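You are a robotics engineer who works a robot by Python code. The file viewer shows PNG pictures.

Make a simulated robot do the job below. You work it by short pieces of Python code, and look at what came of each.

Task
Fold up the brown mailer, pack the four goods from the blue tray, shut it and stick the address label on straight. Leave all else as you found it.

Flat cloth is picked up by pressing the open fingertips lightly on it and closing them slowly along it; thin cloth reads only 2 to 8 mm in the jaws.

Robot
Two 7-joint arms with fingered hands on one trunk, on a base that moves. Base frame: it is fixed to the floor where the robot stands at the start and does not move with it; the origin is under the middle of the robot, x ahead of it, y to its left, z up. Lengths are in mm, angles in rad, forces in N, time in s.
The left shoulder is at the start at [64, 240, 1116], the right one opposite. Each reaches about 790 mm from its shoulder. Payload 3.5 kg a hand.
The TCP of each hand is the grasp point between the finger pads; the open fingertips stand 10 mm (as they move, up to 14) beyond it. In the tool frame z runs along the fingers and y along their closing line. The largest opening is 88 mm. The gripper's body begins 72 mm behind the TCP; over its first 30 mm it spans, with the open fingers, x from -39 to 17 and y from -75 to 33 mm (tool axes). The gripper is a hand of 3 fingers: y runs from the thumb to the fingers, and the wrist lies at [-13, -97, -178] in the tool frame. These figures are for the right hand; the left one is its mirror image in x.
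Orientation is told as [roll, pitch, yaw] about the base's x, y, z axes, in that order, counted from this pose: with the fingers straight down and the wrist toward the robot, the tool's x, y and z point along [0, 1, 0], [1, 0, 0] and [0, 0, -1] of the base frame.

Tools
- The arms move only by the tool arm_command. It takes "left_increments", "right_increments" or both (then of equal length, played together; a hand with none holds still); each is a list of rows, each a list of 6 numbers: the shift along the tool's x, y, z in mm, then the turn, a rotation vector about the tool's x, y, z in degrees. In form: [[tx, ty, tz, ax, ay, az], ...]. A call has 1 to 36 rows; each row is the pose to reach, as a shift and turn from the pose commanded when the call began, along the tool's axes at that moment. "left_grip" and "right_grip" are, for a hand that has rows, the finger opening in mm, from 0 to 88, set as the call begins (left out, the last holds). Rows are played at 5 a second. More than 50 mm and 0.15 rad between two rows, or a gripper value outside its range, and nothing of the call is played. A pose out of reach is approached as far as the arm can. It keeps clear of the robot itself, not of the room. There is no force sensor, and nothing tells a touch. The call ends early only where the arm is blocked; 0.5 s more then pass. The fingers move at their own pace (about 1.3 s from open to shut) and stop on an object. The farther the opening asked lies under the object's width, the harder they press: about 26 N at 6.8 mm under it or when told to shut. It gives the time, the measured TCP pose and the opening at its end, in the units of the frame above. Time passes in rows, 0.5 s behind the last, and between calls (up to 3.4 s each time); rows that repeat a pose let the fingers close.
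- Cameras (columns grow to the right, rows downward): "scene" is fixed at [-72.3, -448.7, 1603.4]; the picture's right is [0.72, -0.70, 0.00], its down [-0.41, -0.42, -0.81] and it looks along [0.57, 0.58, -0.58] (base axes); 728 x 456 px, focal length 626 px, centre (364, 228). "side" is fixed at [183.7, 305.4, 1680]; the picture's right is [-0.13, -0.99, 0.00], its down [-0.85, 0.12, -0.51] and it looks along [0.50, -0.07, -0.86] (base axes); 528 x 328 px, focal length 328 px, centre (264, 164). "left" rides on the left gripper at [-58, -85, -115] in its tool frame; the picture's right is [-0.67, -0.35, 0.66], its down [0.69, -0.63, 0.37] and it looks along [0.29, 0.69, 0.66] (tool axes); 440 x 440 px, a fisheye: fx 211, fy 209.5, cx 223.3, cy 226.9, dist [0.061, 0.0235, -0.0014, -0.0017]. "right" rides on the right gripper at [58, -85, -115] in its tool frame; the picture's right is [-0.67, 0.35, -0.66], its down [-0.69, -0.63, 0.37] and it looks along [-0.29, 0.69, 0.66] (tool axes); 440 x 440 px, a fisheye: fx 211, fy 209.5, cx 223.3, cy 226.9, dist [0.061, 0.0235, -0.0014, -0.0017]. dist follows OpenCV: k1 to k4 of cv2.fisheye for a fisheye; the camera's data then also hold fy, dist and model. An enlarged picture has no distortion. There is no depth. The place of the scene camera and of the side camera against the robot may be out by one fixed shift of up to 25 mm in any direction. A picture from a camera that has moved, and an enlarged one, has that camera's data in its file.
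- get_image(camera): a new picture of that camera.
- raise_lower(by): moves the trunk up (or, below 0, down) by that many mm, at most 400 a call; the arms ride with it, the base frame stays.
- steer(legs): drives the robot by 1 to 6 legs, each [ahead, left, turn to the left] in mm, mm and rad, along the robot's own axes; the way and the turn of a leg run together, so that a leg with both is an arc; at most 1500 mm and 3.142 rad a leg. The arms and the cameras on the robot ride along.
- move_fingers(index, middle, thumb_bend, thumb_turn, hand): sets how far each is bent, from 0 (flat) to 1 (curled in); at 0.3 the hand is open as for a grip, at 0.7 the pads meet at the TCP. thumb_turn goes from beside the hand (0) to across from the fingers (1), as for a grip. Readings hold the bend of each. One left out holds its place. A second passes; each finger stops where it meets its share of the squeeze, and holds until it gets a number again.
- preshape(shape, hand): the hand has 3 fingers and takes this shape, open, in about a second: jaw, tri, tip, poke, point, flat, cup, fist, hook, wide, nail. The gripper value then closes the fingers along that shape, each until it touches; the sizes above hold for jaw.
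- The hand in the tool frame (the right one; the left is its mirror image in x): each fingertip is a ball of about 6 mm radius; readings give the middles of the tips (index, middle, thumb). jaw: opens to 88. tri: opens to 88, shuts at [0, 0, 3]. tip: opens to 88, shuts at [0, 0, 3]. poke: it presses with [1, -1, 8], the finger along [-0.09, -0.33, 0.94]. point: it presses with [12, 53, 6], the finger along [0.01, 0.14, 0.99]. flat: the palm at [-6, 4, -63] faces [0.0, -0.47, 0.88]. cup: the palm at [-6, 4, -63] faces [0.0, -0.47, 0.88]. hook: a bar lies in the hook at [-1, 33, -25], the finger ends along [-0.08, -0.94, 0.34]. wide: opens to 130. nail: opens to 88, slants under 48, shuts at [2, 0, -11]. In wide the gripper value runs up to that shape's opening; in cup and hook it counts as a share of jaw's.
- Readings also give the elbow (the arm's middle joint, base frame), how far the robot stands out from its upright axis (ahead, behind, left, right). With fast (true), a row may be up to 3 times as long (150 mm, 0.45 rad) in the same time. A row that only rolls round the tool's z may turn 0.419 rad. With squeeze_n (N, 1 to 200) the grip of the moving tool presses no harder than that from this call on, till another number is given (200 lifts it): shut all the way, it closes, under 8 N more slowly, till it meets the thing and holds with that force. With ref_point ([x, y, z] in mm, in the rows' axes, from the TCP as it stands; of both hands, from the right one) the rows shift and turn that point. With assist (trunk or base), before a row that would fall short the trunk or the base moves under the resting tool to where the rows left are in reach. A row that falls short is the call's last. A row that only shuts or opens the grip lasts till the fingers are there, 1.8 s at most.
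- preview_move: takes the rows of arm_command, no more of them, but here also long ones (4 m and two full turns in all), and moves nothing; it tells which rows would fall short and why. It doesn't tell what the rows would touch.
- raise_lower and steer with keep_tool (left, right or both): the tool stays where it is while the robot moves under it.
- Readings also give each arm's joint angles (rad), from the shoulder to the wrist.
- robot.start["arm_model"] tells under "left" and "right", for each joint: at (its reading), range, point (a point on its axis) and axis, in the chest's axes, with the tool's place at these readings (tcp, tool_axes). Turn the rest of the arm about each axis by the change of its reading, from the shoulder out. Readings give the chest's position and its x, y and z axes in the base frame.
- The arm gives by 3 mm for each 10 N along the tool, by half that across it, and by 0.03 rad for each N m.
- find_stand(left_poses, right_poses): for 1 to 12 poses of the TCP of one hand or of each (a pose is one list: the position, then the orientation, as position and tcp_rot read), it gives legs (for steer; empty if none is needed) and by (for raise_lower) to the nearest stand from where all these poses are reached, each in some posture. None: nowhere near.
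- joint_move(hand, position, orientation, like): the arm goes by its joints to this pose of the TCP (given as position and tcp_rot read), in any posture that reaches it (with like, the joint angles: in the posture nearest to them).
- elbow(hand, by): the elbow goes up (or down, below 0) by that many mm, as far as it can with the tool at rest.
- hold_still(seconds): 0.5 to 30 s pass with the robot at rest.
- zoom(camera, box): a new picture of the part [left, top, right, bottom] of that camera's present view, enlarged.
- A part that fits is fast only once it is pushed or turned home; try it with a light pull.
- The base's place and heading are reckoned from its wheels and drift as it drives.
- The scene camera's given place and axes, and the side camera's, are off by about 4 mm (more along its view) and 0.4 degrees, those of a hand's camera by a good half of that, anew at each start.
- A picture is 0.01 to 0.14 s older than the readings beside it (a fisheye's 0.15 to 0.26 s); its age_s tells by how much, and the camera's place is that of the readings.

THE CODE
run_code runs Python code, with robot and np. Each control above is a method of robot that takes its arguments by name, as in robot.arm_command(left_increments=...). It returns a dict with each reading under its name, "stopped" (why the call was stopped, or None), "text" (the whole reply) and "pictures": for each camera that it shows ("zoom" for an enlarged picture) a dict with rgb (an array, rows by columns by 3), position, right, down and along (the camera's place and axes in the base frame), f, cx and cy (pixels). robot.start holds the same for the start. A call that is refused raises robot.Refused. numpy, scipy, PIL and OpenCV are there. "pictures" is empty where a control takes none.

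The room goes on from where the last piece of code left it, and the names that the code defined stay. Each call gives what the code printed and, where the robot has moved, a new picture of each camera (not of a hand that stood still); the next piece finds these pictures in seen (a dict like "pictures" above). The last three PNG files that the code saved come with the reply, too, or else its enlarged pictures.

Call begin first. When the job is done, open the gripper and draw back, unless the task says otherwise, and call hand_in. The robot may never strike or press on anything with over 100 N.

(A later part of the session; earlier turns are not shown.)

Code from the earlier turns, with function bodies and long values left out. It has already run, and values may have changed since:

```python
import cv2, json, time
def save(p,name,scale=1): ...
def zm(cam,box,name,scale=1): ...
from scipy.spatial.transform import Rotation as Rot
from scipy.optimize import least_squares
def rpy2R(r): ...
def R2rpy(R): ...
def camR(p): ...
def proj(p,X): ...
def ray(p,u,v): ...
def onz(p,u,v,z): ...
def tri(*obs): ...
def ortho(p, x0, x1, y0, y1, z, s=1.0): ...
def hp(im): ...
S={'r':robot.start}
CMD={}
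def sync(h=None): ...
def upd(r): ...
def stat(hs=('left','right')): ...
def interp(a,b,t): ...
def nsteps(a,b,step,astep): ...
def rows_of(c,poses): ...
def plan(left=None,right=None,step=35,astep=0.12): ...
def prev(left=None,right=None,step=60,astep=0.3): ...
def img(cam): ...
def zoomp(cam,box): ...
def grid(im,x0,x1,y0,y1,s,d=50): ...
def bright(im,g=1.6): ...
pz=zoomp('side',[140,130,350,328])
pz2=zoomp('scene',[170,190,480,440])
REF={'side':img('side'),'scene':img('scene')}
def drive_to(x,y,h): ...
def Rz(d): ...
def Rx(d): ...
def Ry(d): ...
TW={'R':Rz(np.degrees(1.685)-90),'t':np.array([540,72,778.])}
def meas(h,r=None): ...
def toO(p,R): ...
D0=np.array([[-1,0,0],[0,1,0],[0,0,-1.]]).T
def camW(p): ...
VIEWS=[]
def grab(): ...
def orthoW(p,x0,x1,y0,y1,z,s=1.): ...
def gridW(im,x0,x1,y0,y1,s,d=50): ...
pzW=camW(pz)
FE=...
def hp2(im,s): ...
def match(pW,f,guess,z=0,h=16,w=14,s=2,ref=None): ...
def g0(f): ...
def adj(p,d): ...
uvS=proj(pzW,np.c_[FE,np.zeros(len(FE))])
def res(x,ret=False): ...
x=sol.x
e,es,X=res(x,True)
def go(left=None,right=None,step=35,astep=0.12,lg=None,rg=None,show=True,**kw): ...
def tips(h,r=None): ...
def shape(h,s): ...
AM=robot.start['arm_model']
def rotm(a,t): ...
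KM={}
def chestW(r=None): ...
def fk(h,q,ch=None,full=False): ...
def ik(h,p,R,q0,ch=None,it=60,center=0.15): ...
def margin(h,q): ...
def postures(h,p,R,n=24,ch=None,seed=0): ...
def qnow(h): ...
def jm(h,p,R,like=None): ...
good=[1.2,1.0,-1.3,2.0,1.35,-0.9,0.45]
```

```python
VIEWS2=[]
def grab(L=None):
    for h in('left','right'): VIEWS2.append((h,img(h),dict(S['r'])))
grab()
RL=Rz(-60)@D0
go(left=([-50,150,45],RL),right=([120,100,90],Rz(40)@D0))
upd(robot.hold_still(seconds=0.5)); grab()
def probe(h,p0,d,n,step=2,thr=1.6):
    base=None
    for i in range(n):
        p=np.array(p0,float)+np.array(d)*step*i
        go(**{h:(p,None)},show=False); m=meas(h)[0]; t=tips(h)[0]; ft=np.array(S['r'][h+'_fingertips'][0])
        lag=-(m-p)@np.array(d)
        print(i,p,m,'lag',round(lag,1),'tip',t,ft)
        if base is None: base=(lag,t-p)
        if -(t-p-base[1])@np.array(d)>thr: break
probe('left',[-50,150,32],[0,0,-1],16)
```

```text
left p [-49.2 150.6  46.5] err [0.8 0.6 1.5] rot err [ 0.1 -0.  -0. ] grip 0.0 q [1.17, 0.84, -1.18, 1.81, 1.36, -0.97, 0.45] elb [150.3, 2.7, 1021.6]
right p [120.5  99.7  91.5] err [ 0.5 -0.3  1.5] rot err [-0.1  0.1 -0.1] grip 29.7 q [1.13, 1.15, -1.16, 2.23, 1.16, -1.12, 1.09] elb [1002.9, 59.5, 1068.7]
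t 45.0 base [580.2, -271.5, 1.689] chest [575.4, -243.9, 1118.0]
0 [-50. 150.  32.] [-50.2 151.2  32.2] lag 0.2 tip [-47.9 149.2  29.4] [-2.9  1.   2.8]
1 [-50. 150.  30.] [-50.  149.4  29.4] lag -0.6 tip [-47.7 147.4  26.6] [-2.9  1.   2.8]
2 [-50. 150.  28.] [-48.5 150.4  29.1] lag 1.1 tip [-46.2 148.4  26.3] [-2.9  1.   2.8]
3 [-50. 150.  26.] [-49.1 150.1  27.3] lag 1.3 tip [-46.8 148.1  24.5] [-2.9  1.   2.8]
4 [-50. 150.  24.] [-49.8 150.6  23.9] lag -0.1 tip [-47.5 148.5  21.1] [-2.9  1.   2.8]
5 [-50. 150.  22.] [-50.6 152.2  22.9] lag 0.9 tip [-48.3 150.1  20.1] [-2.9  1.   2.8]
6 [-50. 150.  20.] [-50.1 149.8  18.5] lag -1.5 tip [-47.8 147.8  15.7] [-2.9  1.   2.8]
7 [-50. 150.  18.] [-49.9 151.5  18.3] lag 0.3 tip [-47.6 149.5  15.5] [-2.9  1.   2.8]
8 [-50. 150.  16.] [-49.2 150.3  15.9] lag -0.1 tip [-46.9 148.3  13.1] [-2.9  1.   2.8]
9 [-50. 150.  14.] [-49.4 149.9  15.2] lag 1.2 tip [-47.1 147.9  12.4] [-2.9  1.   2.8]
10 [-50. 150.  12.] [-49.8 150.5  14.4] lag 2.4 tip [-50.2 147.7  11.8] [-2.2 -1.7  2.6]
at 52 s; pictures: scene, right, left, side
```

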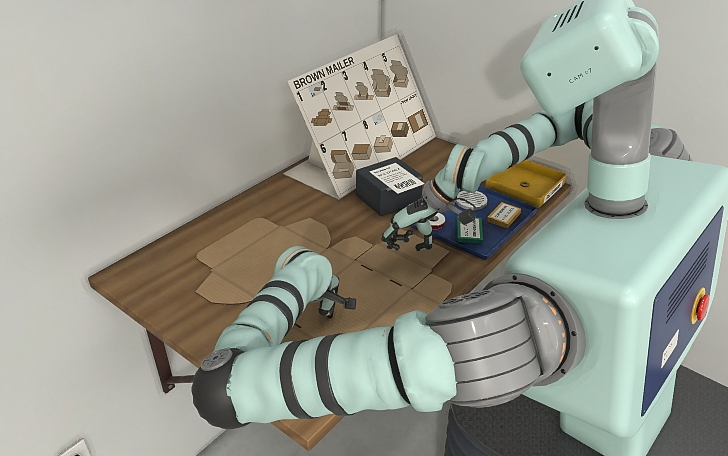

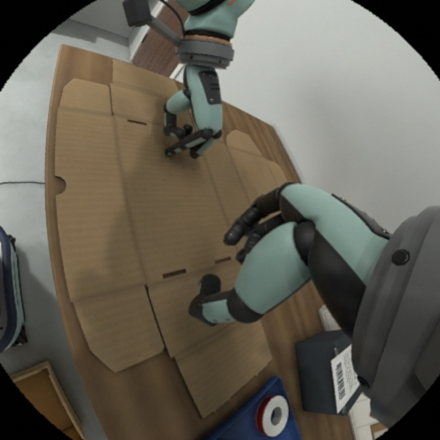

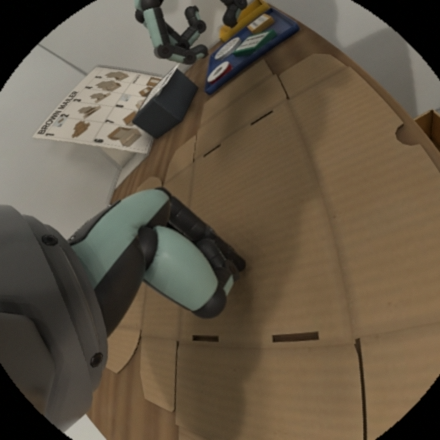

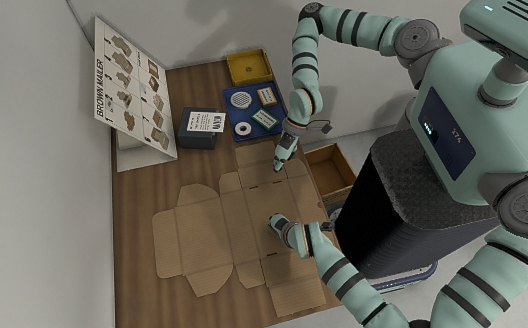

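```python
upd(robot.hold_still(seconds=0.5)); grab()
go(left=([-50,150,40],None))
pzW=dict(pzW)  # keep old reference frame for templates
ALL=VIEWS+VIEWS2
OBS=[]
Xold=X.copy(); Xold[:,2]=4
for vi,v in enumerate(ALL):
    pW=camW(v[1]); n=0
    for k,f in enumerate(FE):
        if k in(21,22,23,24): continue
        Xm,c=match(pW,f,Xold[k,:2],z=4,w=9)
        if c>0.72: OBS.append((vi,k,proj(pW,Xm))); n+=1
    print(vi,n,end='; ')
pzW2=camW(pz)
def moved(p,m):
    q=dict(p); R=Rz(m[2]); q['position']=R@p['position']+[m[0],m[1],0]
    for k in('right','down','along'): q[k]=R@p[k]
    return q
NF=len(FE)
def res(x,ret=False):
    dl,dr,ds=x[:6],x[6:12],x[12:18]; z=x[18]; m=x[19:22]; XY=x[22:22+2*NF].reshape(-1,2); dz=x[22+2*NF:22+3*NF]; dv=x[22+3*NF:].reshape(-1,6)
    X=np.c_[XY,z+dz]
    cams=[adj(camW(v[1]),(dl if v[0]=='left' else dr)+dv[i]) for i,v in enumerate(ALL)]
    cams=[moved(c,m) if i<6 else c for i,c in enumerate(cams)]
    e=np.array([proj(cams[vi],X[k])-uv for vi,k,uv in OBS])
    es=proj(adj(pzW2,ds),X)-uvS
    if ret: return e,es,X
    pr=np.r_[2,2,2,.25,.25,.25]
    return np.r_[e.ravel()/0.4,es.ravel()/0.4,dl/pr,dr/pr,ds/np.r_[40,40,40,3,3,3],dz/np.where(np.arange(NF)<8,0.2,1.5),(z-5)/1.0,m/[5,5,.5],(dv/np.r_[.8,.8,.8,.1,.1,.1]).ravel()]
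x0=np.r_[x[:18],4,0,0,0,Xold[:,:2].ravel(),np.zeros(NF),np.zeros(6*len(ALL))]
sol=least_squares(res,x0,loss='soft_l1',max_nfev=30); x2=sol.x
e,es,X2=res(x2,True)
print('\ndl',x2[:6].round(2).tolist(),'dr',x2[6:12].round(2).tolist(),'ds',x2[12:18].round(2).tolist(),'z',x2[18],'m',x2[19:22].round(2).tolist()); print(np.sqrt((e**2).mean()),np.sqrt((es**2).mean())); print(X2); print(x2[22+3*NF:].reshape(-1,6).round(2).tolist())
```

```text
left p [-50.4 148.4  39.3] err [-0.4 -1.6 -0.7] rot err [-0.  -0.   0.1] grip 0.0 q [1.15, 0.84, -1.18, 1.81, 1.35, -0.96, 0.44] elb [150.1, 2.5, 1018.2]
t 52.9 base [580.2, -271.5, 1.689] chest [574.7, -245.0, 1117.9]
0 18; 1 18; 2 19; 3 17; 4 18; 5 18; 6 17; 7 17; 8 13; 9 11; 10 12; 11 10; 
dl [-1.76, -0.37, -0.4, -0.17, 0.08, 0.12] dr [1.2, 2.41, 2.06, -0.08, 0.04, 0.14] ds [14.48, 18.9, -1.12, 0.43, -0.91, -1.77] z 4.904799690873679 m [0.13, -0.25, 0.02]
0.09789287854703387 0.11362787102482505
[[-103.7  186.2    4.9]
 [-100.7  110.4    4.9]
 [ 110.   194.6    5. ]
 [ 113.3  118.8    4.9]
 [-104.6   73.8    4.9]
 [ 118.3   82.7    4.8]
 [-109.5  222.     4.9]
 [ 111.5  230.3    4.9]
 [-104.7  295.3    4.5]
 [ 101.7  303.8    4.9]
 [-109.8  430.2    5.1]
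 [  94.5  438.5    5.1]
 [-171.   401.     5.5]
 [ 160.6  413.6    5.1]
 [-175.8  221.1    5.1]
 [ 179.2  233.3    5.1]
 [-169.3   69.     5.1]
 [ 185.2   81.7    4.9]
 [   9.9   16.2    4.9]
 [ -99.8  492.     5.3]
 [  83.   498.7    4.6]
 [-257.5   75.     4.9]
 [ 270.9   97.7    4.9]
 [-262.2  208.1    4.9]
 [ 266.1  227.2    4.9]
 [-168.    19.7    5.3]
 [ 186.5   31.7    5.2]]
[[0.24, 0.4, -0.05, -0.02, 0.06, 0.04], [0.12, 0.16, -0.39, 0.01, -0.03, -0.0], [-0.17, -0.25, -0.61, 0.09, 0.02, -0.02], [0.44, 0.31, 0.34, -0.02, 0.02, -0.02], [-0.15, 0.07, 0.48, -0.03, -0.02, -0.03], [-0.28, -0.17, 0.19, -0.01, 0.0, 0.01], [-0.33, -0.09, 0.42, 0.02, -0.03, -0.03], [0.21, -0.54, 1.0, 0.03, 0.06, 0.04], [0.21, 0.22, 0.26, -0.08, -0.02, -0.01], [-0.16, 0.24, -0.32, -0.01, -0.02, 0.0], [-0.03, -0.41, -0.77, 0.01, 0.01, 0.06], [-0.13, 0.2, -0.26, -0.01, -0.02, -0.0]]
at 53 s; pictures: scene, left, side
```

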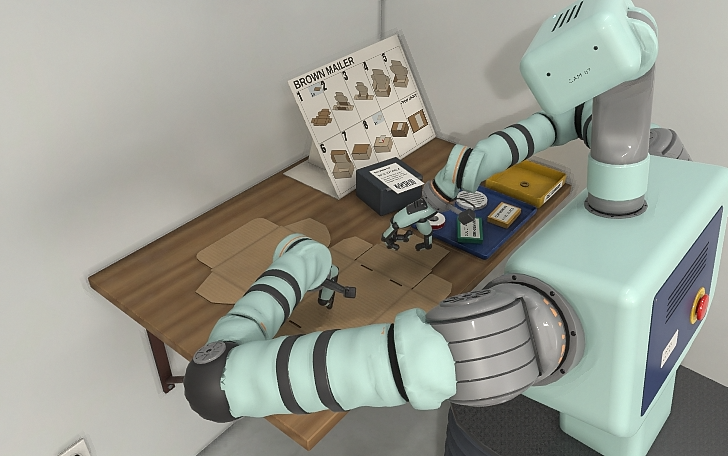

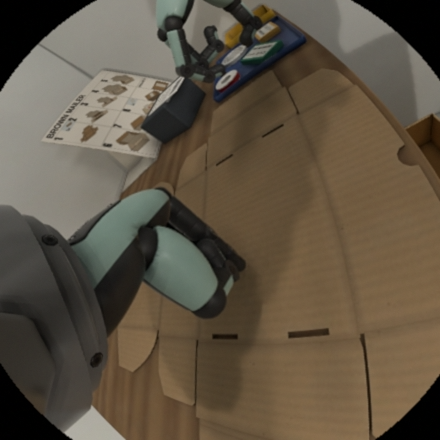

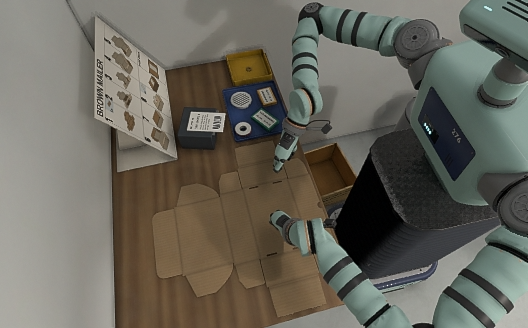

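```python
sideT=adj(pzW2,x2[12:18])
cen=X2[:4].mean(0); ang=np.degrees(np.arctan2(*((X2[2]+X2[3]-X2[0]-X2[1])[[1,0]])))
Rn=Rz(ang); tn=cen-Rn@np.array([0,152,3.]); print(cen,ang,tn)
XF=(X2-tn)@Rn
TW={'R':TW['R']@Rn,'t':TW['t']+TW['R']@tn}; sync()
FIX={'side':(Rn.T@(sideT['position']-tn), Rn.T@camR(sideT)@camR(pz).T)}
MOUNT={}
for h,d in(('left',x2[:6]),('right',x2[6:12])):
    v=[v for v in VIEWS2 if v[0]==h][-1]; MOUNT[h]=(rpy2R(v[2][h+'_tcp_rot']).T@camR(v[1]),d.copy())
def cal(cam,p,r=None):
    q=dict(p); q['cam']=cam
    if cam in FIX:
        q['position']=FIX[cam][0]; Rr=FIX[cam][1]
    else:
        q=camW(p); q['cam']=cam; Rc=meas(cam,r)[1]@MOUNT[cam][0]; d=MOUNT[cam][1]
        q['position']=q['position']+Rc@d[:3]; Rr=Rc@Rot.from_rotvec(np.radians(d[3:])).as_matrix()@Rc.T
    for k in('right','down','along'): q[k]=Rr@q[k]
    return q
FIX['scene']=(camW(REF['c1'])['position']+(FIX['side'][0]-camW(pz)['position']),FIX['side'][1])
ob=[]
for p in (REF['c1'],REF['c2'],pz2):
    pW=cal('scene',p)
    for k,f in enumerate(FE):
        if k in(21,22,23,24): continue
        Xm,c=match(pW,f,XF[k,:2],z=3,w=20,h=14)
        if c>0.7: ob.append((p,k,proj(pW,Xm)))
print(len(ob))
F0=FIX['scene']
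def rs(d):
    FIX['scene']=(F0[0]+d[:3],Rot.from_rotvec(np.radians(d[3:])).as_matrix()@F0[1])
    return np.r_[np.concatenate([proj(cal('scene',p),XF[k])-uv for p,k,uv in ob]),d[:3]/20]
s_=least_squares(rs,np.zeros(6),loss='soft_l1'); print(s_.x,np.median(np.abs(rs(s_.x))),FIX['scene'][0],FIX['side'][0])
def pic(cam): return cal(cam,img(cam))
def zpic(cam,box): return cal(cam,zoomp(cam,[float(b) for b in box]))
box=(-280,0,-10,250)
save(gridW(bright(orthoW(cal('side',REF['s1']),*box,3,4)),*box,4,20),'a.png')
box=(-200,60,240,510)
save(gridW(bright(orthoW(cal('side',REF['s3']),*box,3,4)),*box,4,20),'b.png')
box=(-280,0,-10,250)
save(gridW(bright(orthoW(cal('scene',REF['c2']),*box,3,4),1.3),*box,4,20),'c.png')
```

```text
[  4.7 152.5   4.9] 2.2564512382249213 [10.7  0.6  1.9]
14
[19.5 -3.9  1.6 -0.3  0.1 -0.3] 0.17710228521337967 [-696.2 -434.1  836.4] [-347.4  275.9  911.4]
at 53 s; pictures: a.png, b.png, c.png
```

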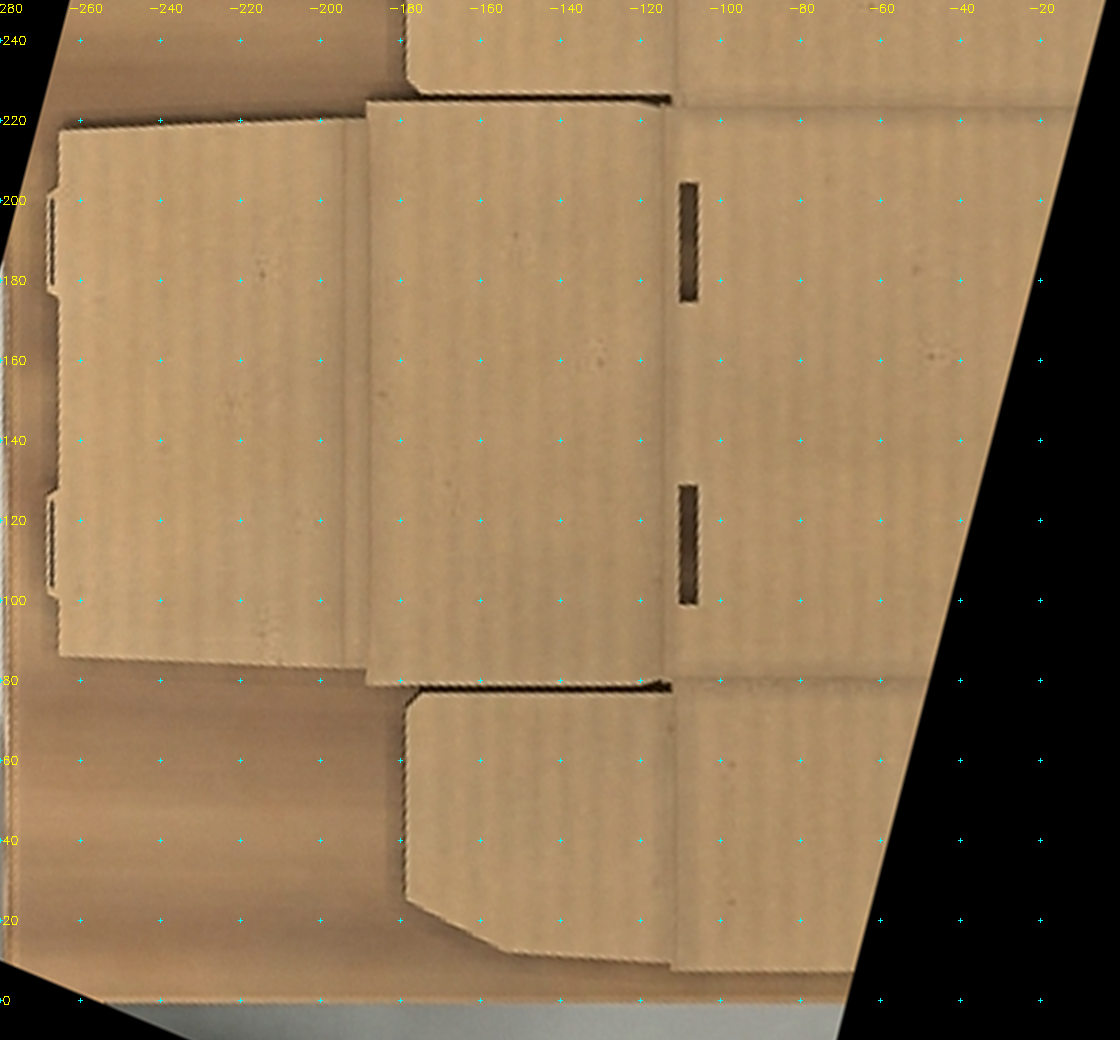

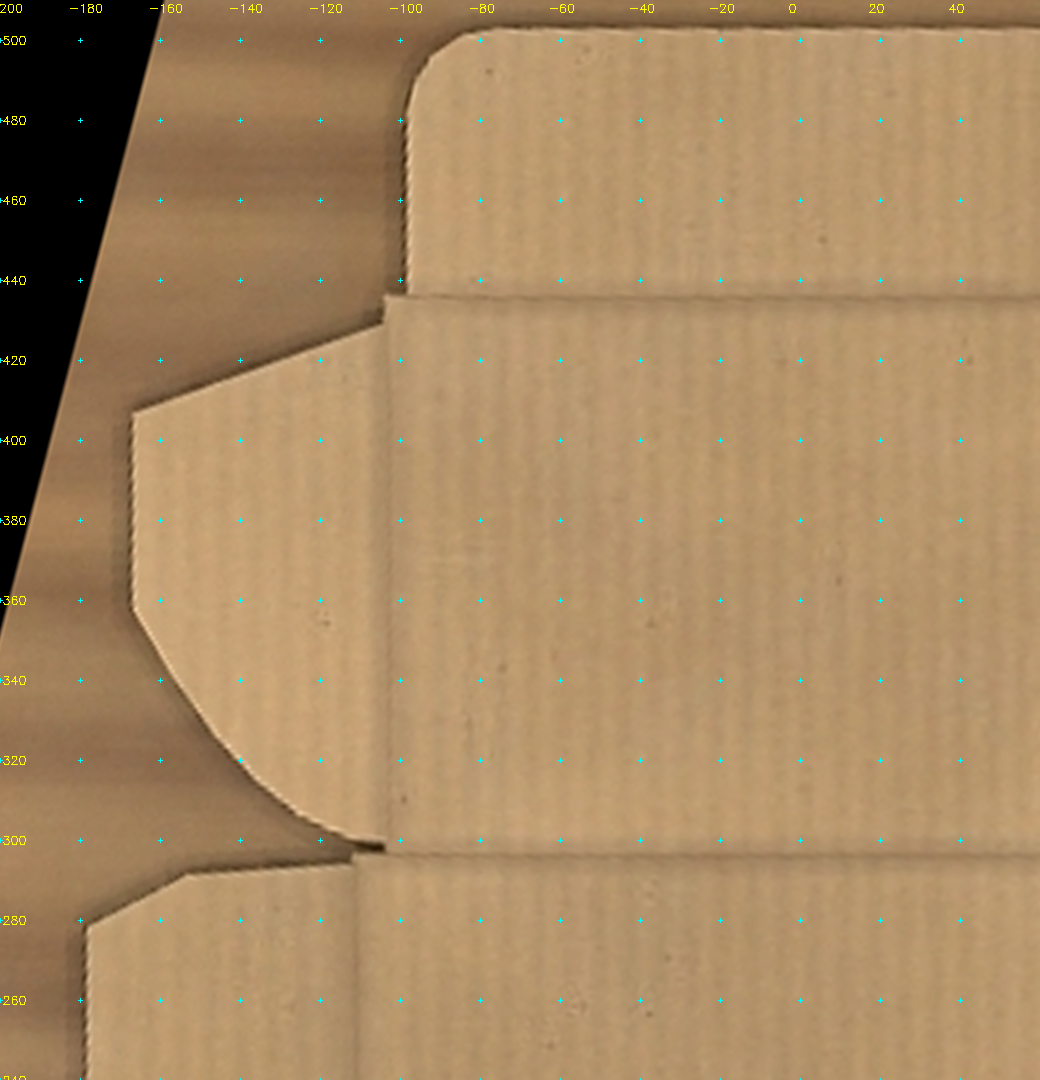

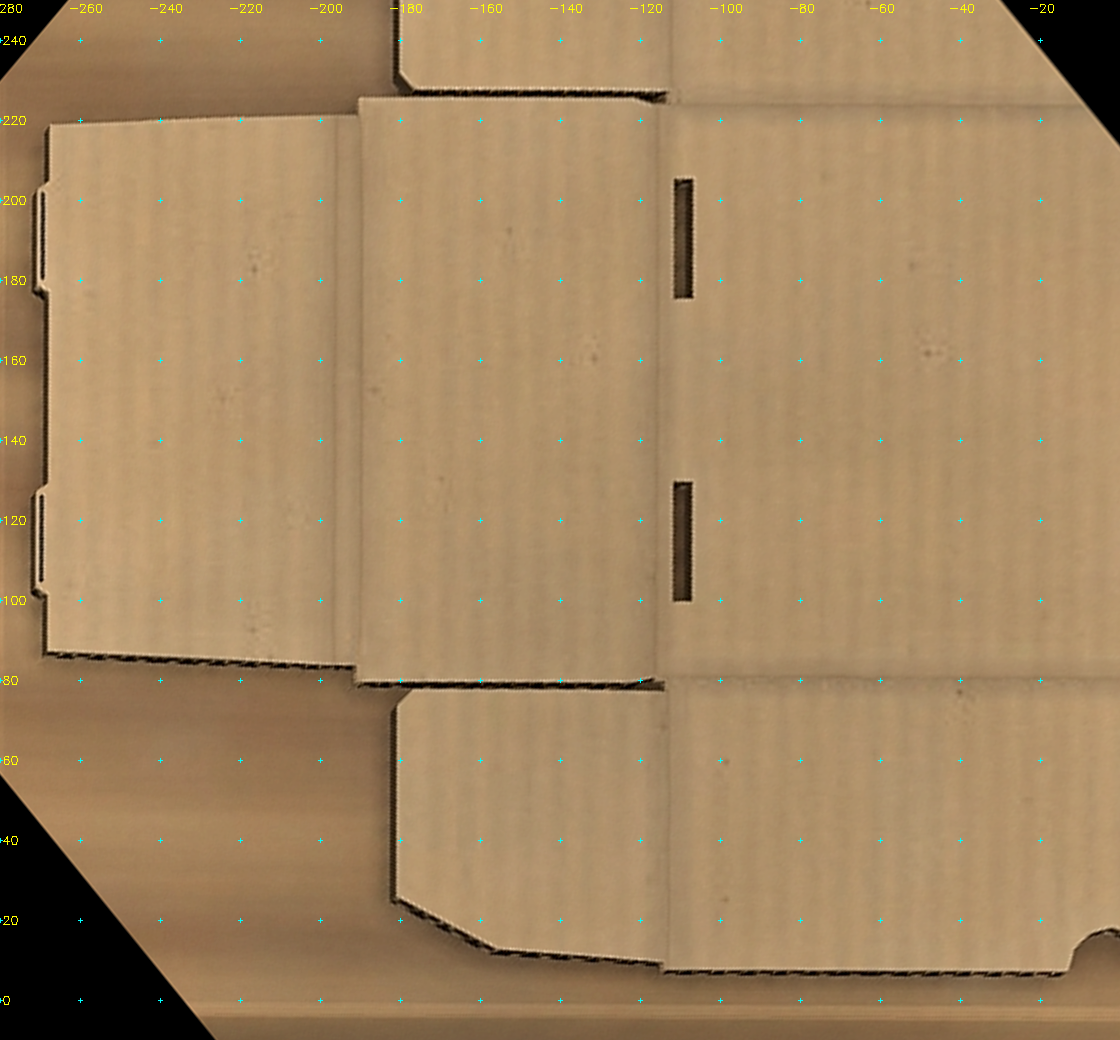

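```python
_cal=cal
def cal(cam,p,r=None):
    q=_cal(cam,p,r)
    if q.get('model')!='fisheye': q['cx']=q['cx']-0.5; q['cy']=q['cy']-0.5
    return q
def refit(cam,ob):
    F0=FIX[cam]
    def rs(d):
        FIX[cam]=(F0[0]+d[:3],Rot.from_rotvec(np.radians(d[3:])).as_matrix()@F0[1])
        return np.r_[np.concatenate([proj(cal(cam,p),X_)-uv for p,X_,uv in ob]),d[:3]/15]
    s_=least_squares(rs,np.zeros(6),loss='soft_l1'); print(cam,len(ob),s_.x.round(2).tolist(),np.median(np.abs(rs(s_.x))))
refit('side',[(pz,XF[k],uvS[k]) for k in range(NF) if k not in(21,22,23,24)])
ob=[]
for p,pr in((REF['c1'],REF['s3']),(REF['c2'],REF['s1']),(pz2,REF['s2']),(pz2,REF['s1'])):
    for f in [(-107,190),(-107,114),(107,190),(107,114),(-111,225),(111,225),(-111,79),(111,79),(-102,297),(102,297),(-102,434),(102,434),(166,407),(178,226),(187,79)]:
        if (orthoW(cal('side',pr),f[0]-12,f[0]+12,f[1]-12,f[1]+12,3,1).sum(2)<10).any(): continue
        Xm,c=match(cal('scene',p),np.array(f),np.array(f),z=2,w=8,h=12,ref={**cal('side',pr),'position':FIX['side'][0]-[0,0,2]})
        if c>0.7: ob.append((p,np.r_[f,2.],proj(cal('scene',p),Xm)))
refit('scene',ob)
# wireframe model: blank coords (origin base centre), mid-plane
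TH=2.6
def mirror(P): return [(-x,y) for x,y in P]
def flipy(P): return [(x,-y) for x,y in P]
ear=[(110.5,75),(174,75),(178,79),(178,127),(153,140),(110.5,142.5)]
flap=[(102,146),(112,148),(126,155),(140,167),(153,184),(166,206),(166,255),(102,278)]
PAN={'base':(None,None,None,[(-113.5,-71.5),(113.5,-71.5),(113.5,71.5),(-113.5,71.5)]),
 'F':('base',(0,-71.5),(-1,0),[(-110.5,-71.5),(-110.5,-144.5),(-13,-144.5),(0,-134),(13,-144.5),(110.5,-144.5),(110.5,-71.5)]),
 'B':('base',(0,71.5),(1,0),[(-110.5,71.5),(-110.5,144.5),(110.5,144.5),(110.5,71.5)]),
 'lid':('B',(0,144.5),(1,0),[(-102,144.5),(-102,283.5),(102,283.5),(102,144.5)]),
 'tuck':('lid',(0,283.5),(1,0),[(-97.5,283.5),(-97.5,332),(-91,345),(-78,351),(78,351),(91,345),(97.5,332),(97.5,283.5)])}
for s_,n_ in((1,'R'),(-1,'L')):
    m_=(lambda P:P) if s_>0 else mirror
    PAN['eF'+n_]=('F',(s_*110.5,0),(0,-s_),m_(flipy(ear))); PAN['eB'+n_]=('B',(s_*110.5,0),(0,-s_),m_(ear))
    PAN['o'+n_]=('base',(s_*113.5,0),(0,-s_),m_([(113.5,-73),(187,-73),(187,73),(113.5,73)]))
    PAN['s'+n_]=('o'+n_,(s_*187,0),(0,-s_),m_([(187,-69),(193,-69),(193,69),(187,69)]))
    PAN['i'+n_]=('s'+n_,(s_*193,0),(0,-s_),m_([(193,-69),(264.5,-66),(264.5,-51),(267.5,-49),(267.5,-26),(264.5,-24),(264.5,24),(267.5,26),(267.5,49),(264.5,51),(264.5,66),(193,69)]))
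    PAN['f'+n_]=('lid',(s_*102,0),(0,-s_),m_(flap))
BOX={'x':0.,'y':152.,'yaw':0.,'z':1.5,'rx':0.,'ry':0.}
for k in PAN:
    if k!='base': BOX[k]=0.
def panT(k,B=None):
    B=B or BOX
    if k=='base': return Rz(B['yaw'])@Rx(B['rx'])@Ry(B['ry']),np.array([B['x'],B['y'],B['z']])
    par,pt,ax,_=PAN[k]; R,t=panT(par,B); pt=np.r_[pt,0.]; Ri=rotm(np.r_[ax,0.],np.radians(B[k]))
    return R@Ri,t+R@(pt-Ri@pt)
def pan(k,x,y,n=0,B=None):
    R,t=panT(k,B); return R@np.array([x,y,n],float)+t
def outline(k,B=None):
    R,t=panT(k,B); P=np.array(PAN[k][3],float); return np.c_[P,np.zeros(len(P))]@R.T+t
def overlay(p,B=None,scale=2,gain=1.3,keys=None,pts=None):
    im=cv2.resize(bright(p['rgb'],gain),None,fx=scale,fy=scale,interpolation=cv2.INTER_CUBIC)
    for k in (PAN if keys is None else keys):
        O=outline(k,B); L=np.concatenate([np.linspace(O[i],O[(i+1)%len(O)],8) for i in range(len(O))])
        if ((L-p['position'])@p['along']).min()<5 and p.get('model')!='fisheye': continue
        uv=(proj(p,L)+.5)*scale-.5; cv2.polylines(im,[np.round(np.clip(uv,-1e4,1e4)*8).astype(np.int32)],True,(0,255,255),1,cv2.LINE_AA,3)
    if pts is not None:
        for u in (proj(p,np.array(pts))+.5)*scale-.5: cv2.drawMarker(im,(int(u[0]),int(u[1])),(255,0,0),cv2.MARKER_CROSS,10,1)
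    return im
def look(cam,c,rad):
    p=cal(cam,robot.start['pictures'][cam]) if cam in FIX else pic(cam)
    uv=proj(p,np.array(c,float)); d=np.linalg.norm(np.array(c)-p['position']); w=p['f']*np.arctan(rad/d); H,Wd=p['rgb'].shape[:2]; wx=w*Wd/H
    b=[max(0,uv[0]-wx),max(0,uv[1]-w),min(Wd,uv[0]+wx),min(H,uv[1]+w)]
    return zpic(cam,b)
shape('left','jaw')
go(left=([0,165,35],RL),right=([170,60,110],Rz(40)@D0),lg=0); upd(robot.hold_still(seconds=1))
print(S['r']['left_fingertips'])
probe('left',[0,165,17],[0,0,-1],6,thr=2.2)
```

```text
side 23 [-0.32, 0.02, 0.09, 0.03, -0.08, 0.02] 0.07695287245425675
scene 19 [10.23, -7.48, -4.3, 0.33, 0.2, 0.36] 0.2868820271613705
left jaw [0.33, 0.35, 0.33, 0.97] [[-4.3, 45.9, 3.1], [8.7, 44.9, 3.8], [-0.3, -47.0, 1.8]]
left p [ -0.1 167.1  34.9] err [-0.1  2.1 -0.1] rot err [ 0.1  0.1 -0.2] grip 59.9 q [1.22, 0.65, -1.2, 1.66, 1.28, -1.01, 0.55] elb [200.0, 32.0, 1008.1]
right p [167.3  61.1 108.7] err [-2.7  1.1 -1.3] rot err [ 0.1 -0.2  0.1] grip 29.7 q [1.06, 1.42, -1.12, 2.38, 1.22, -0.97, 0.93] elb [1054.6, 10.3, 1110.4]
t 54.9 base [580.1, -271.5, 1.689] chest [574.3, -244.6, 1117.8]
[[-4.1, 48.7, 3.1], [9.1, 16.9, 3.4], [-0.2, -21.4, 2.7]]
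0 [  0. 165.  17.] [  1.8 167.5  16.8] lag -0.2 tip [ 46.1 188.2  13.6] [-4.1 48.7  3.1]
1 [  0. 165.  15.] [  1.1 167.5  15.1] lag 0.1 tip [ 40.7 184.8  11. ] [-4.7 43.   4. ]
2 [  0. 165.  13.] [  0.6 166.4  13.3] lag 0.3 tip [ 30.7 178.    9. ] [-4.9 31.9  4.2]
3 [  0. 165.  11.] [  0.9 167.2  14. ] lag 3.0 tip [ 20.5 173.   11. ] [-4.7 19.9  3. ]
at 60 s; pictures: scene, right, left, side
```

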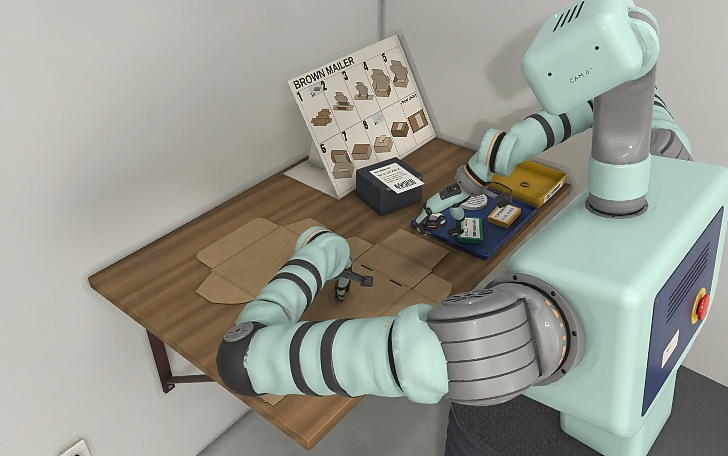

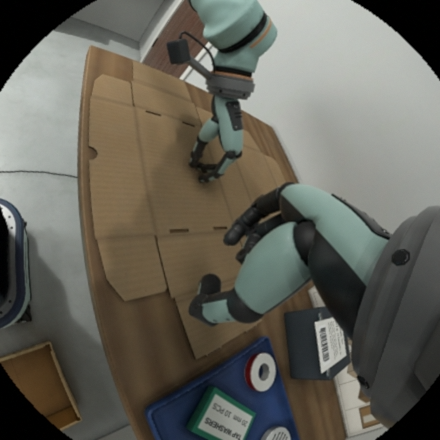

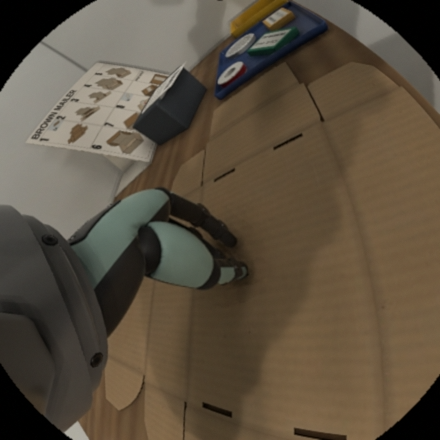

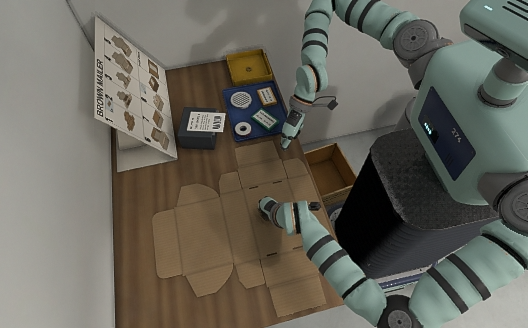

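```python
go(left=([0,165,25],None),lg=0); upd(robot.hold_still(seconds=2)); print(S['r']['left_fingertips'],S['r']['left_bend'])
go(left=([0,165,10],None),step=5); print(S['r']['left_fingertips'])
go(left=([0,141,10],None),step=6); print(S['r']['left_fingertips'])
BOX['y']=128
save(overlay(look('side',[0,230,0],290)),'a.png')
```

```text
left p [  1.8 167.7  26.9] err [1.8 2.7 1.9] rot err [ 0.2  0.2 -0.2] grip 0.3 q [1.2, 0.64, -1.2, 1.64, 1.27, -0.99, 0.53] elb [200.1, 29.7, 1003.5]
t 60.9 base [580.2, -271.5, 1.689] chest [576.2, -244.7, 1118.2]
[[-4.6, -2.0, 0.6], [8.9, -6.3, -1.3], [0.9, 11.6, -4.3]] [0.73, 0.75, 0.71, 1.0]
left p [  1.3 166.5  10.3] err [1.3 1.5 0.3] rot err [ 0.1  0.1 -0.2] grip 0.3 q [1.18, 0.63, -1.21, 1.61, 1.24, -0.96, 0.51] elb [205.0, 28.1, 996.1]
t 63.8 base [580.2, -271.5, 1.689] chest [576.1, -244.5, 1118.2]
[[-4.6, -2.0, 0.6], [8.5, -7.4, -2.0], [-0.6, 12.4, -4.1]]
left p [ -0.4 141.7  10.5] err [-0.4  0.7  0.5] rot err [ 0.2  0.2 -0.2] grip 0.3 q [1.14, 0.65, -1.21, 1.72, 1.18, -1.0, 0.61] elb [196.2, 21.1, 989.2]
t 65.1 base [580.2, -271.5, 1.689] chest [576.1, -244.7, 1118.2]
[[-4.6, -2.0, 0.6], [8.5, -7.4, -2.0], [-0.6, 12.4, -4.1]]
at 65 s; pictures: scene, left, side, a.png
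```

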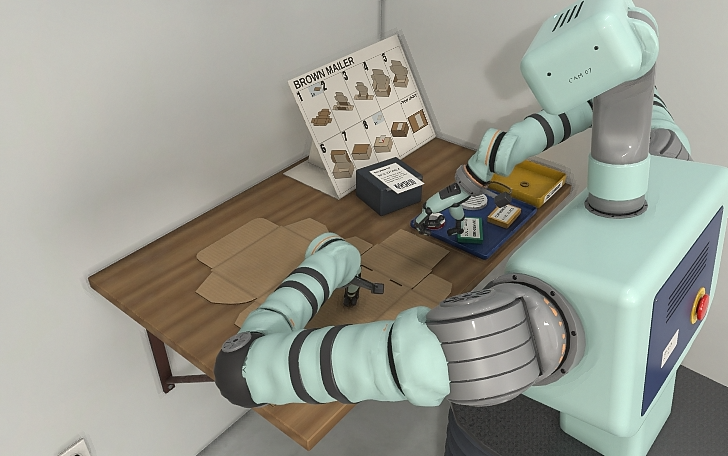

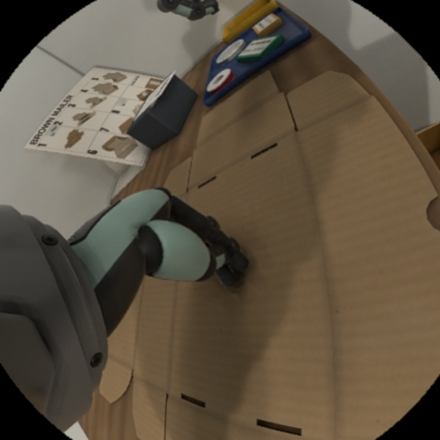

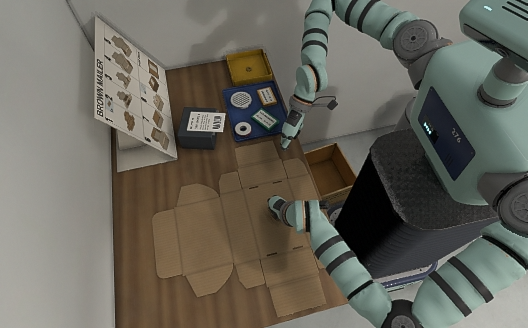

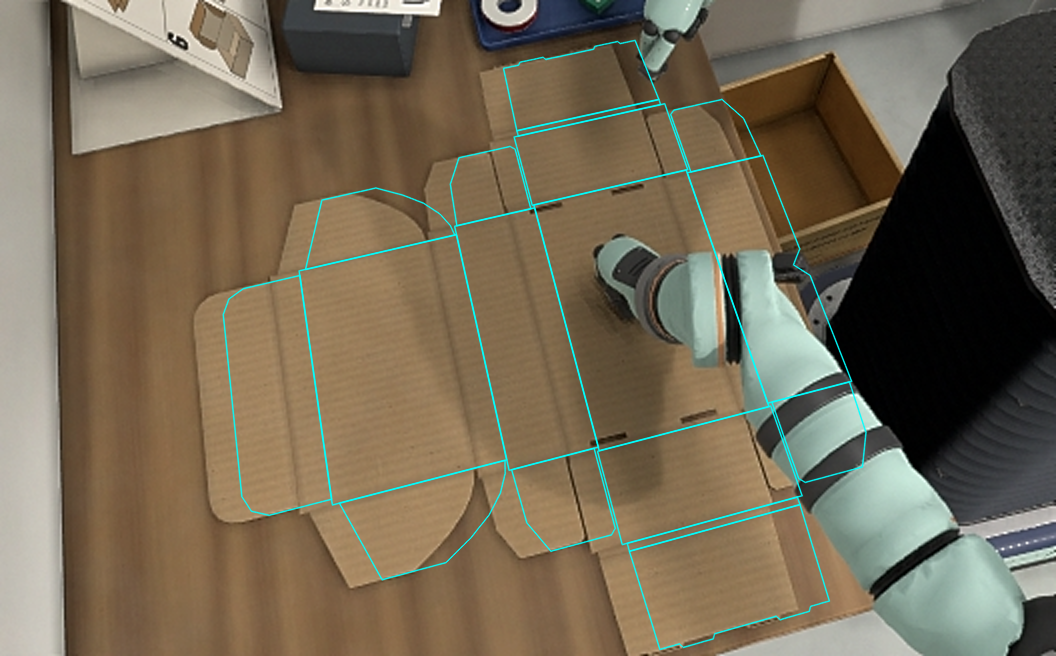

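```python
go(left=([0,165,25],None),lg=40); upd(robot.hold_still(seconds=1)); go(left=([0,165,20],None),lg=16); upd(robot.hold_still(seconds=1.5)); print(S['r']['left_fingertips'],S['r']['left_bend'])
for z in (15,13,11,9,7):
    go(left=([0,165,z],None),show=False); print(z,meas('left')[0],S['r']['left_fingertips'],tips('left')[:,2])
```

```text
left p [ -0.5 166.5  24.8] err [-0.5  1.5 -0.2] rot err [ 0.2  0.2 -0.2] grip 13.8 q [1.2, 0.65, -1.22, 1.63, 1.27, -0.97, 0.52] elb [202.2, 31.2, 1007.8]
t 65.8 base [580.2, -271.5, 1.689] chest [576.3, -245.9, 1119.8]
left p [ -0.6 166.3  20.6] err [-0.6  1.3  0.6] rot err [ 0.2  0.2 -0.2] grip 10.2 q [1.2, 0.64, -1.22, 1.63, 1.26, -0.96, 0.52] elb [201.5, 29.0, 1005.6]
t 67.7 base [580.2, -271.5, 1.689] chest [576.3, -245.4, 1119.7]
[[-5.0, -2.3, -3.6], [9.0, -1.9, -5.9], [1.0, 7.3, -5.8]] [0.74, 0.75, 0.79, 1.0]
15 [  1.  167.9  15.9] [[-5.0, -2.3, -3.6], [9.0, -1.9, -5.9], [1.0, 7.3, -5.8]] [19.4 21.8 21.7]
13 [  0.3 167.7  13.4] [[-5.0, -2.3, -3.6], [8.3, -2.9, -5.7], [1.0, 7.3, -5.8]] [16.9 19.1 19.2]
11 [  1.3 166.4  10.6] [[-5.0, -2.3, -3.6], [8.3, -2.9, -5.7], [1.0, 7.3, -5.8]] [14.1 16.3 16.4]
9 [  0.3 167.1  10. ] [[-5.0, -2.3, -3.6], [8.3, -2.9, -5.7], [1.0, 7.3, -5.8]] [13.5 15.7 15.8]
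7 [  1.3 166.3   6.7] [[-5.0, -2.3, -3.6], [8.3, -2.9, -5.7], [1.0, 7.3, -5.8]] [10.2 12.4 12.5]
at 73 s; pictures: scene, left, side
```

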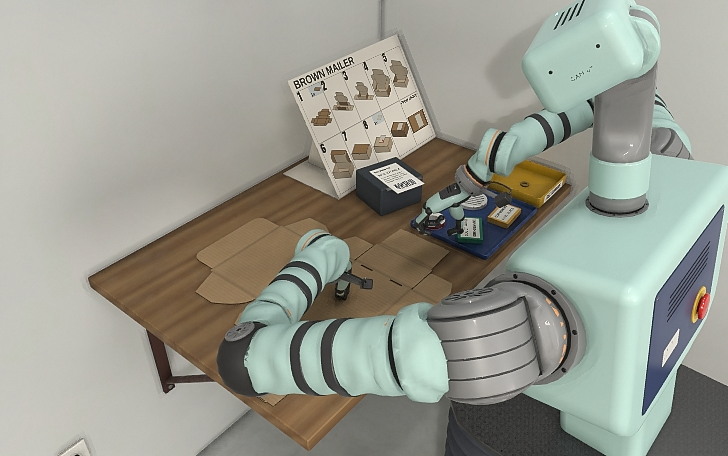

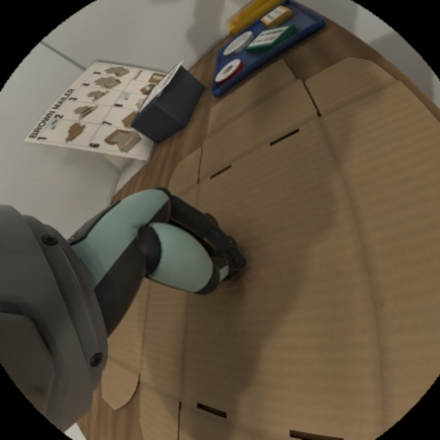

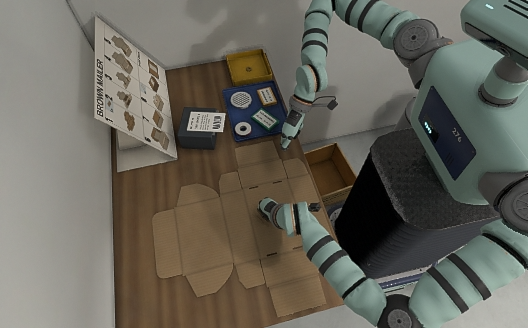

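```python
def ft(h): return S['r'][h+'_fingertips'],S['r'][h+'_bend'],S['r'][h+'_grip_width']
def wait(s=1): return upd(robot.hold_still(seconds=s))
go(left=([0,165,40],None),lg=88)
for i in range(3): wait(1); print(ft('left'))
go(left=([0,165,40],None),lg=20,show=False)
for i in range(3): wait(1); print(ft('left'))
```

```text
left p [ -0.4 165.2  40.1] err [-0.4  0.2  0.1] rot err [ 0.3  0.2 -0.2] grip 13.8 q [1.22, 0.66, -1.2, 1.67, 1.29, -1.0, 0.55] elb [199.1, 31.0, 1017.8]
t 75.2 base [580.2, -271.5, 1.689] chest [576.3, -245.7, 1119.7]
([[-5.0, 47.9, 3.1], [9.8, 50.4, 2.8], [-0.1, -50.4, 1.1]], [0.31, 0.3, 0.33, 0.97], 86.8)
([[-5.0, 47.9, 3.1], [9.8, 50.4, 2.8], [-0.1, -50.4, 1.1]], [0.31, 0.3, 0.33, 0.97], 86.8)
([[-5.0, 47.9, 3.1], [9.8, 50.4, 2.8], [-0.1, -50.4, 1.1]], [0.31, 0.3, 0.33, 0.97], 86.8)
([[-4.2, 15.3, 3.5], [8.7, 16.8, 3.5], [0.0, -16.9, 2.0]], [0.62, 0.61, 0.6, 1.0], 20.6)
([[-4.2, 15.3, 3.5], [8.7, 16.8, 3.5], [0.0, -16.9, 2.0]], [0.62, 0.61, 0.6, 1.0], 20.6)
([[-4.2, 15.3, 3.5], [8.7, 16.8, 3.5], [0.0, -16.9, 2.0]], [0.62, 0.61, 0.6, 1.0], 20.6)
at 83 s; pictures: scene, left, side
```

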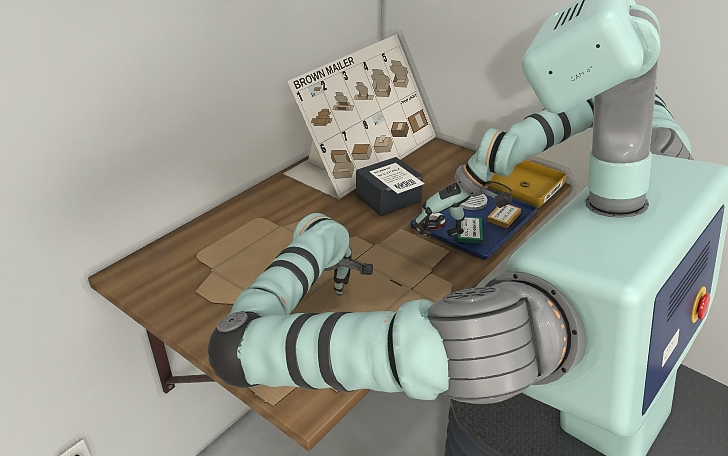

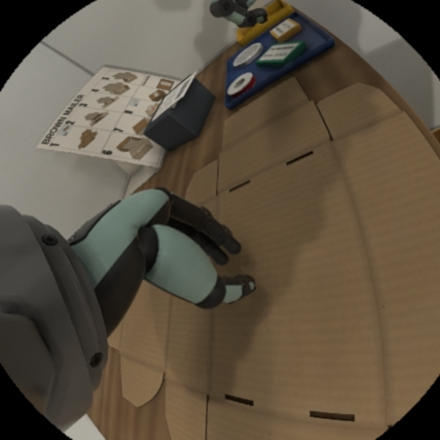

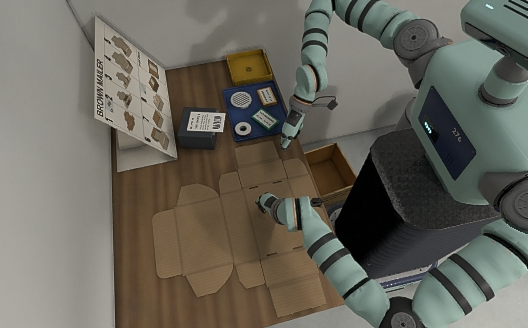

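```python
go(left=([0,165,18],None),show=False)
for z in (14,12,10,8):
    go(left=([0,165,z],None),show=False); print(z,meas('left')[0],S['r']['left_fingertips'],tips('left')[:,2])
go(left=([0,141,8],None),step=6); print(ft('left'))
save(overlay(look('side',[0,230,0],290)),'a.png')
```

```text
14 [  0.6 166.8  14.7] [[-4.2, 15.3, 3.5], [8.7, 16.8, 3.5], [0.0, -16.9, 2.0]] [11.1 11.2 12.7]
12 [  0.3 167.   12.9] [[-4.2, 15.3, 3.5], [8.7, 16.8, 3.5], [0.0, -16.9, 2.0]] [ 9.3  9.4 10.9]
10 [  0.3 167.2  12.6] [[-4.2, 15.3, 3.5], [8.7, 16.8, 3.5], [0.0, -16.9, 2.0]] [ 9.   9.1 10.6]
8 [  0.6 167.   13.1] [[-5.3, 15.2, 3.7], [8.7, 16.8, 3.5], [0.2, -16.1, 2.7]] [ 9.3  9.6 10.4]
left p [  0.4 143.8  12. ] err [0.4 2.8 4. ] rot err [ 0.4 -0.1 -0.1] grip 19.9 q [1.15, 0.65, -1.22, 1.71, 1.18, -0.99, 0.6] elb [197.2, 21.7, 996.4]
t 87.3 base [580.2, -271.5, 1.689] chest [576.2, -245.2, 1119.7]
([[-4.9, 15.1, 3.0], [9.0, 14.8, 2.5], [0.8, -15.2, 2.2]], [0.62, 0.63, 0.61, 1.0], 19.9)
at 87 s; pictures: scene, left, side, a.png
```

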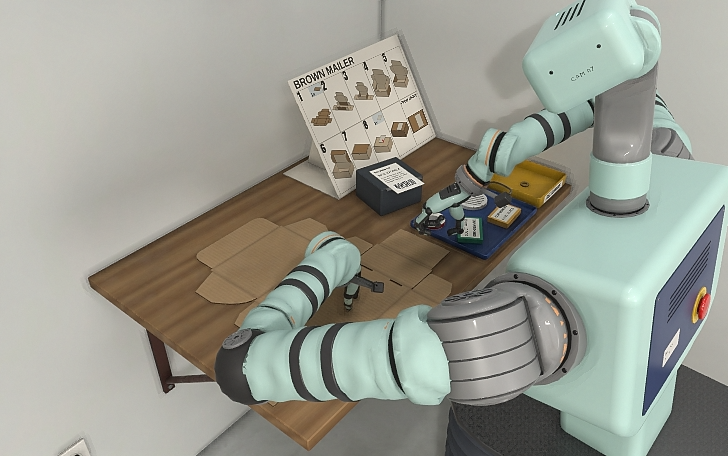

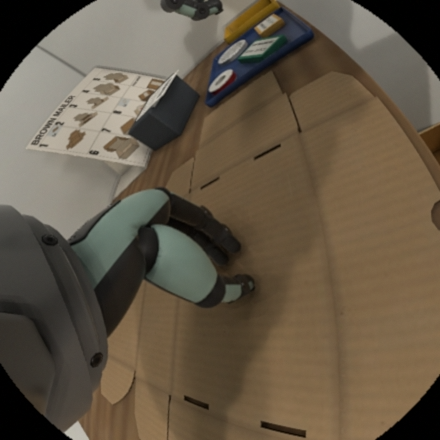

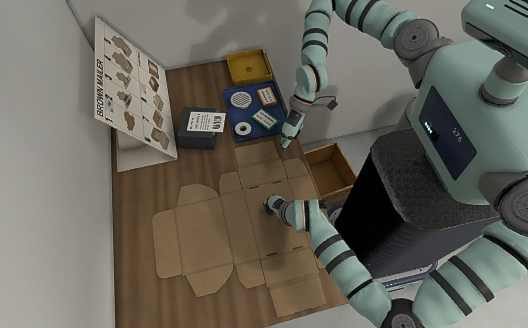

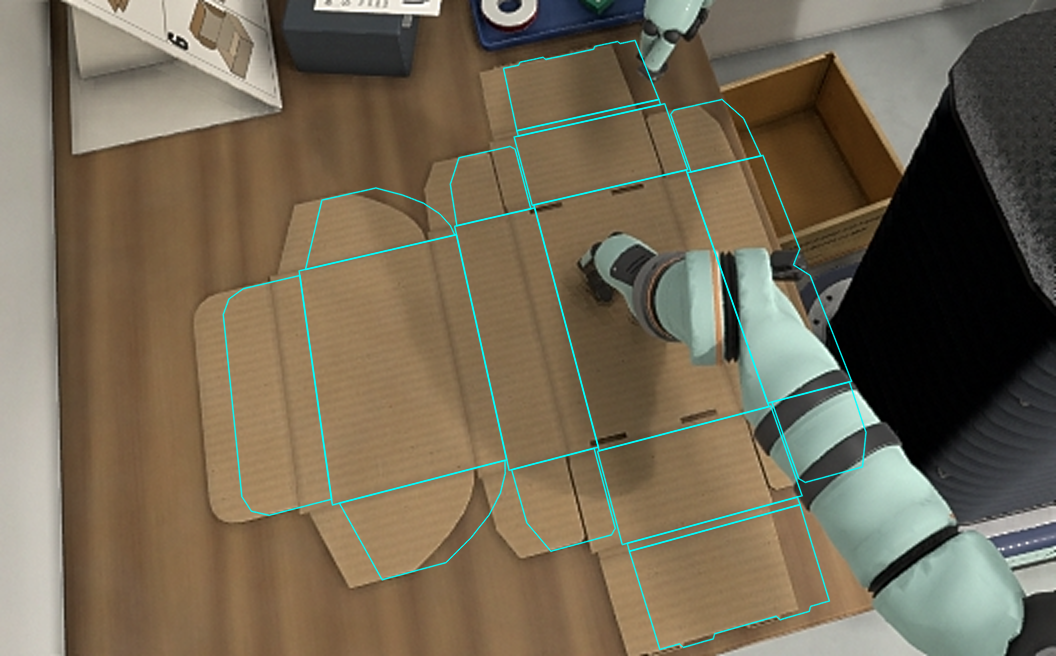

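```python
BOX['y']=152
go(left=[([0,141,25],None),([-45,160,25],None),([-45,160,9],None)],step=15)
def tipl(h,i): return np.array(S['r'][h+'_fingertips'][i],float)
def at(h,i,p,R,loc=None):
    loc=tipl(h,i) if loc is None else np.array(loc,float)
    return (np.array(p,float)-R@loc,R)
RR=Rz(20)@D0@Rx(-12)
print(RR)
go(right=([80,40,60],RR),rg=40); wait(1); print(ft('right'))
TT=tipl('right',2)
go(right=at('right',2,[65,-3,14],RR,TT)); print(tips('right'))
save(overlay(look('right',[65,5,5],45),keys=['F'],pts=tips('right'),scale=1.6),'a.png')
save(overlay(look('side',[65,5,5],70),keys=['F'],pts=tips('right')),'b.png')
```

```text
left p [-44.2 161.4  13.2] err [0.8 1.4 4.2] rot err [ 0.4 -0.1 -0.1] grip 19.4 q [1.13, 0.76, -1.2, 1.7, 1.27, -0.92, 0.44] elb [168.9, 6.3, 1001.9]
t 89.3 base [580.2, -271.5, 1.689] chest [576.6, -246.1, 1119.9]
[[-0.9 -0.3 -0.1]
 [-0.3  0.9  0.2]
 [ 0.   0.2 -1. ]]
right p [78.4 40.7 57.2] err [-1.6  0.7 -2.8] rot err [ 0.1 -0.   0.1] grip 39.9 q [0.78, 0.92, -1.14, 2.44, 0.58, -1.6, 1.7] elb [983.2, 24.9, 963.0]
t 90.6 base [580.2, -271.5, 1.689] chest [576.0, -245.9, 1119.8]
([[0.7, 25.5, -11.9], [-7.8, -3.3, -38.8], [1.2, -26.4, -12.1]], [0.6, 0.93, 0.39, 1.0], 39.9)
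right p [56.1 22.7  5. ] err [-0.4 -1.4 -2.7] rot err [ 0.1 -0.1  0.2] grip 39.9 q [0.68, 0.8, -1.24, 2.33, 0.37, -1.57, 1.7] elb [965.9, 3.8, 924.0]
t 92.5 base [580.2, -271.5, 1.689] chest [575.9, -245.9, 1119.8]
[[47.6 43.5 21.9]
 [67.2 14.7 42.2]
 [64.7 -4.3 11.3]]
at 92 s; pictures: scene, right, left, side, a.png, b.png
```

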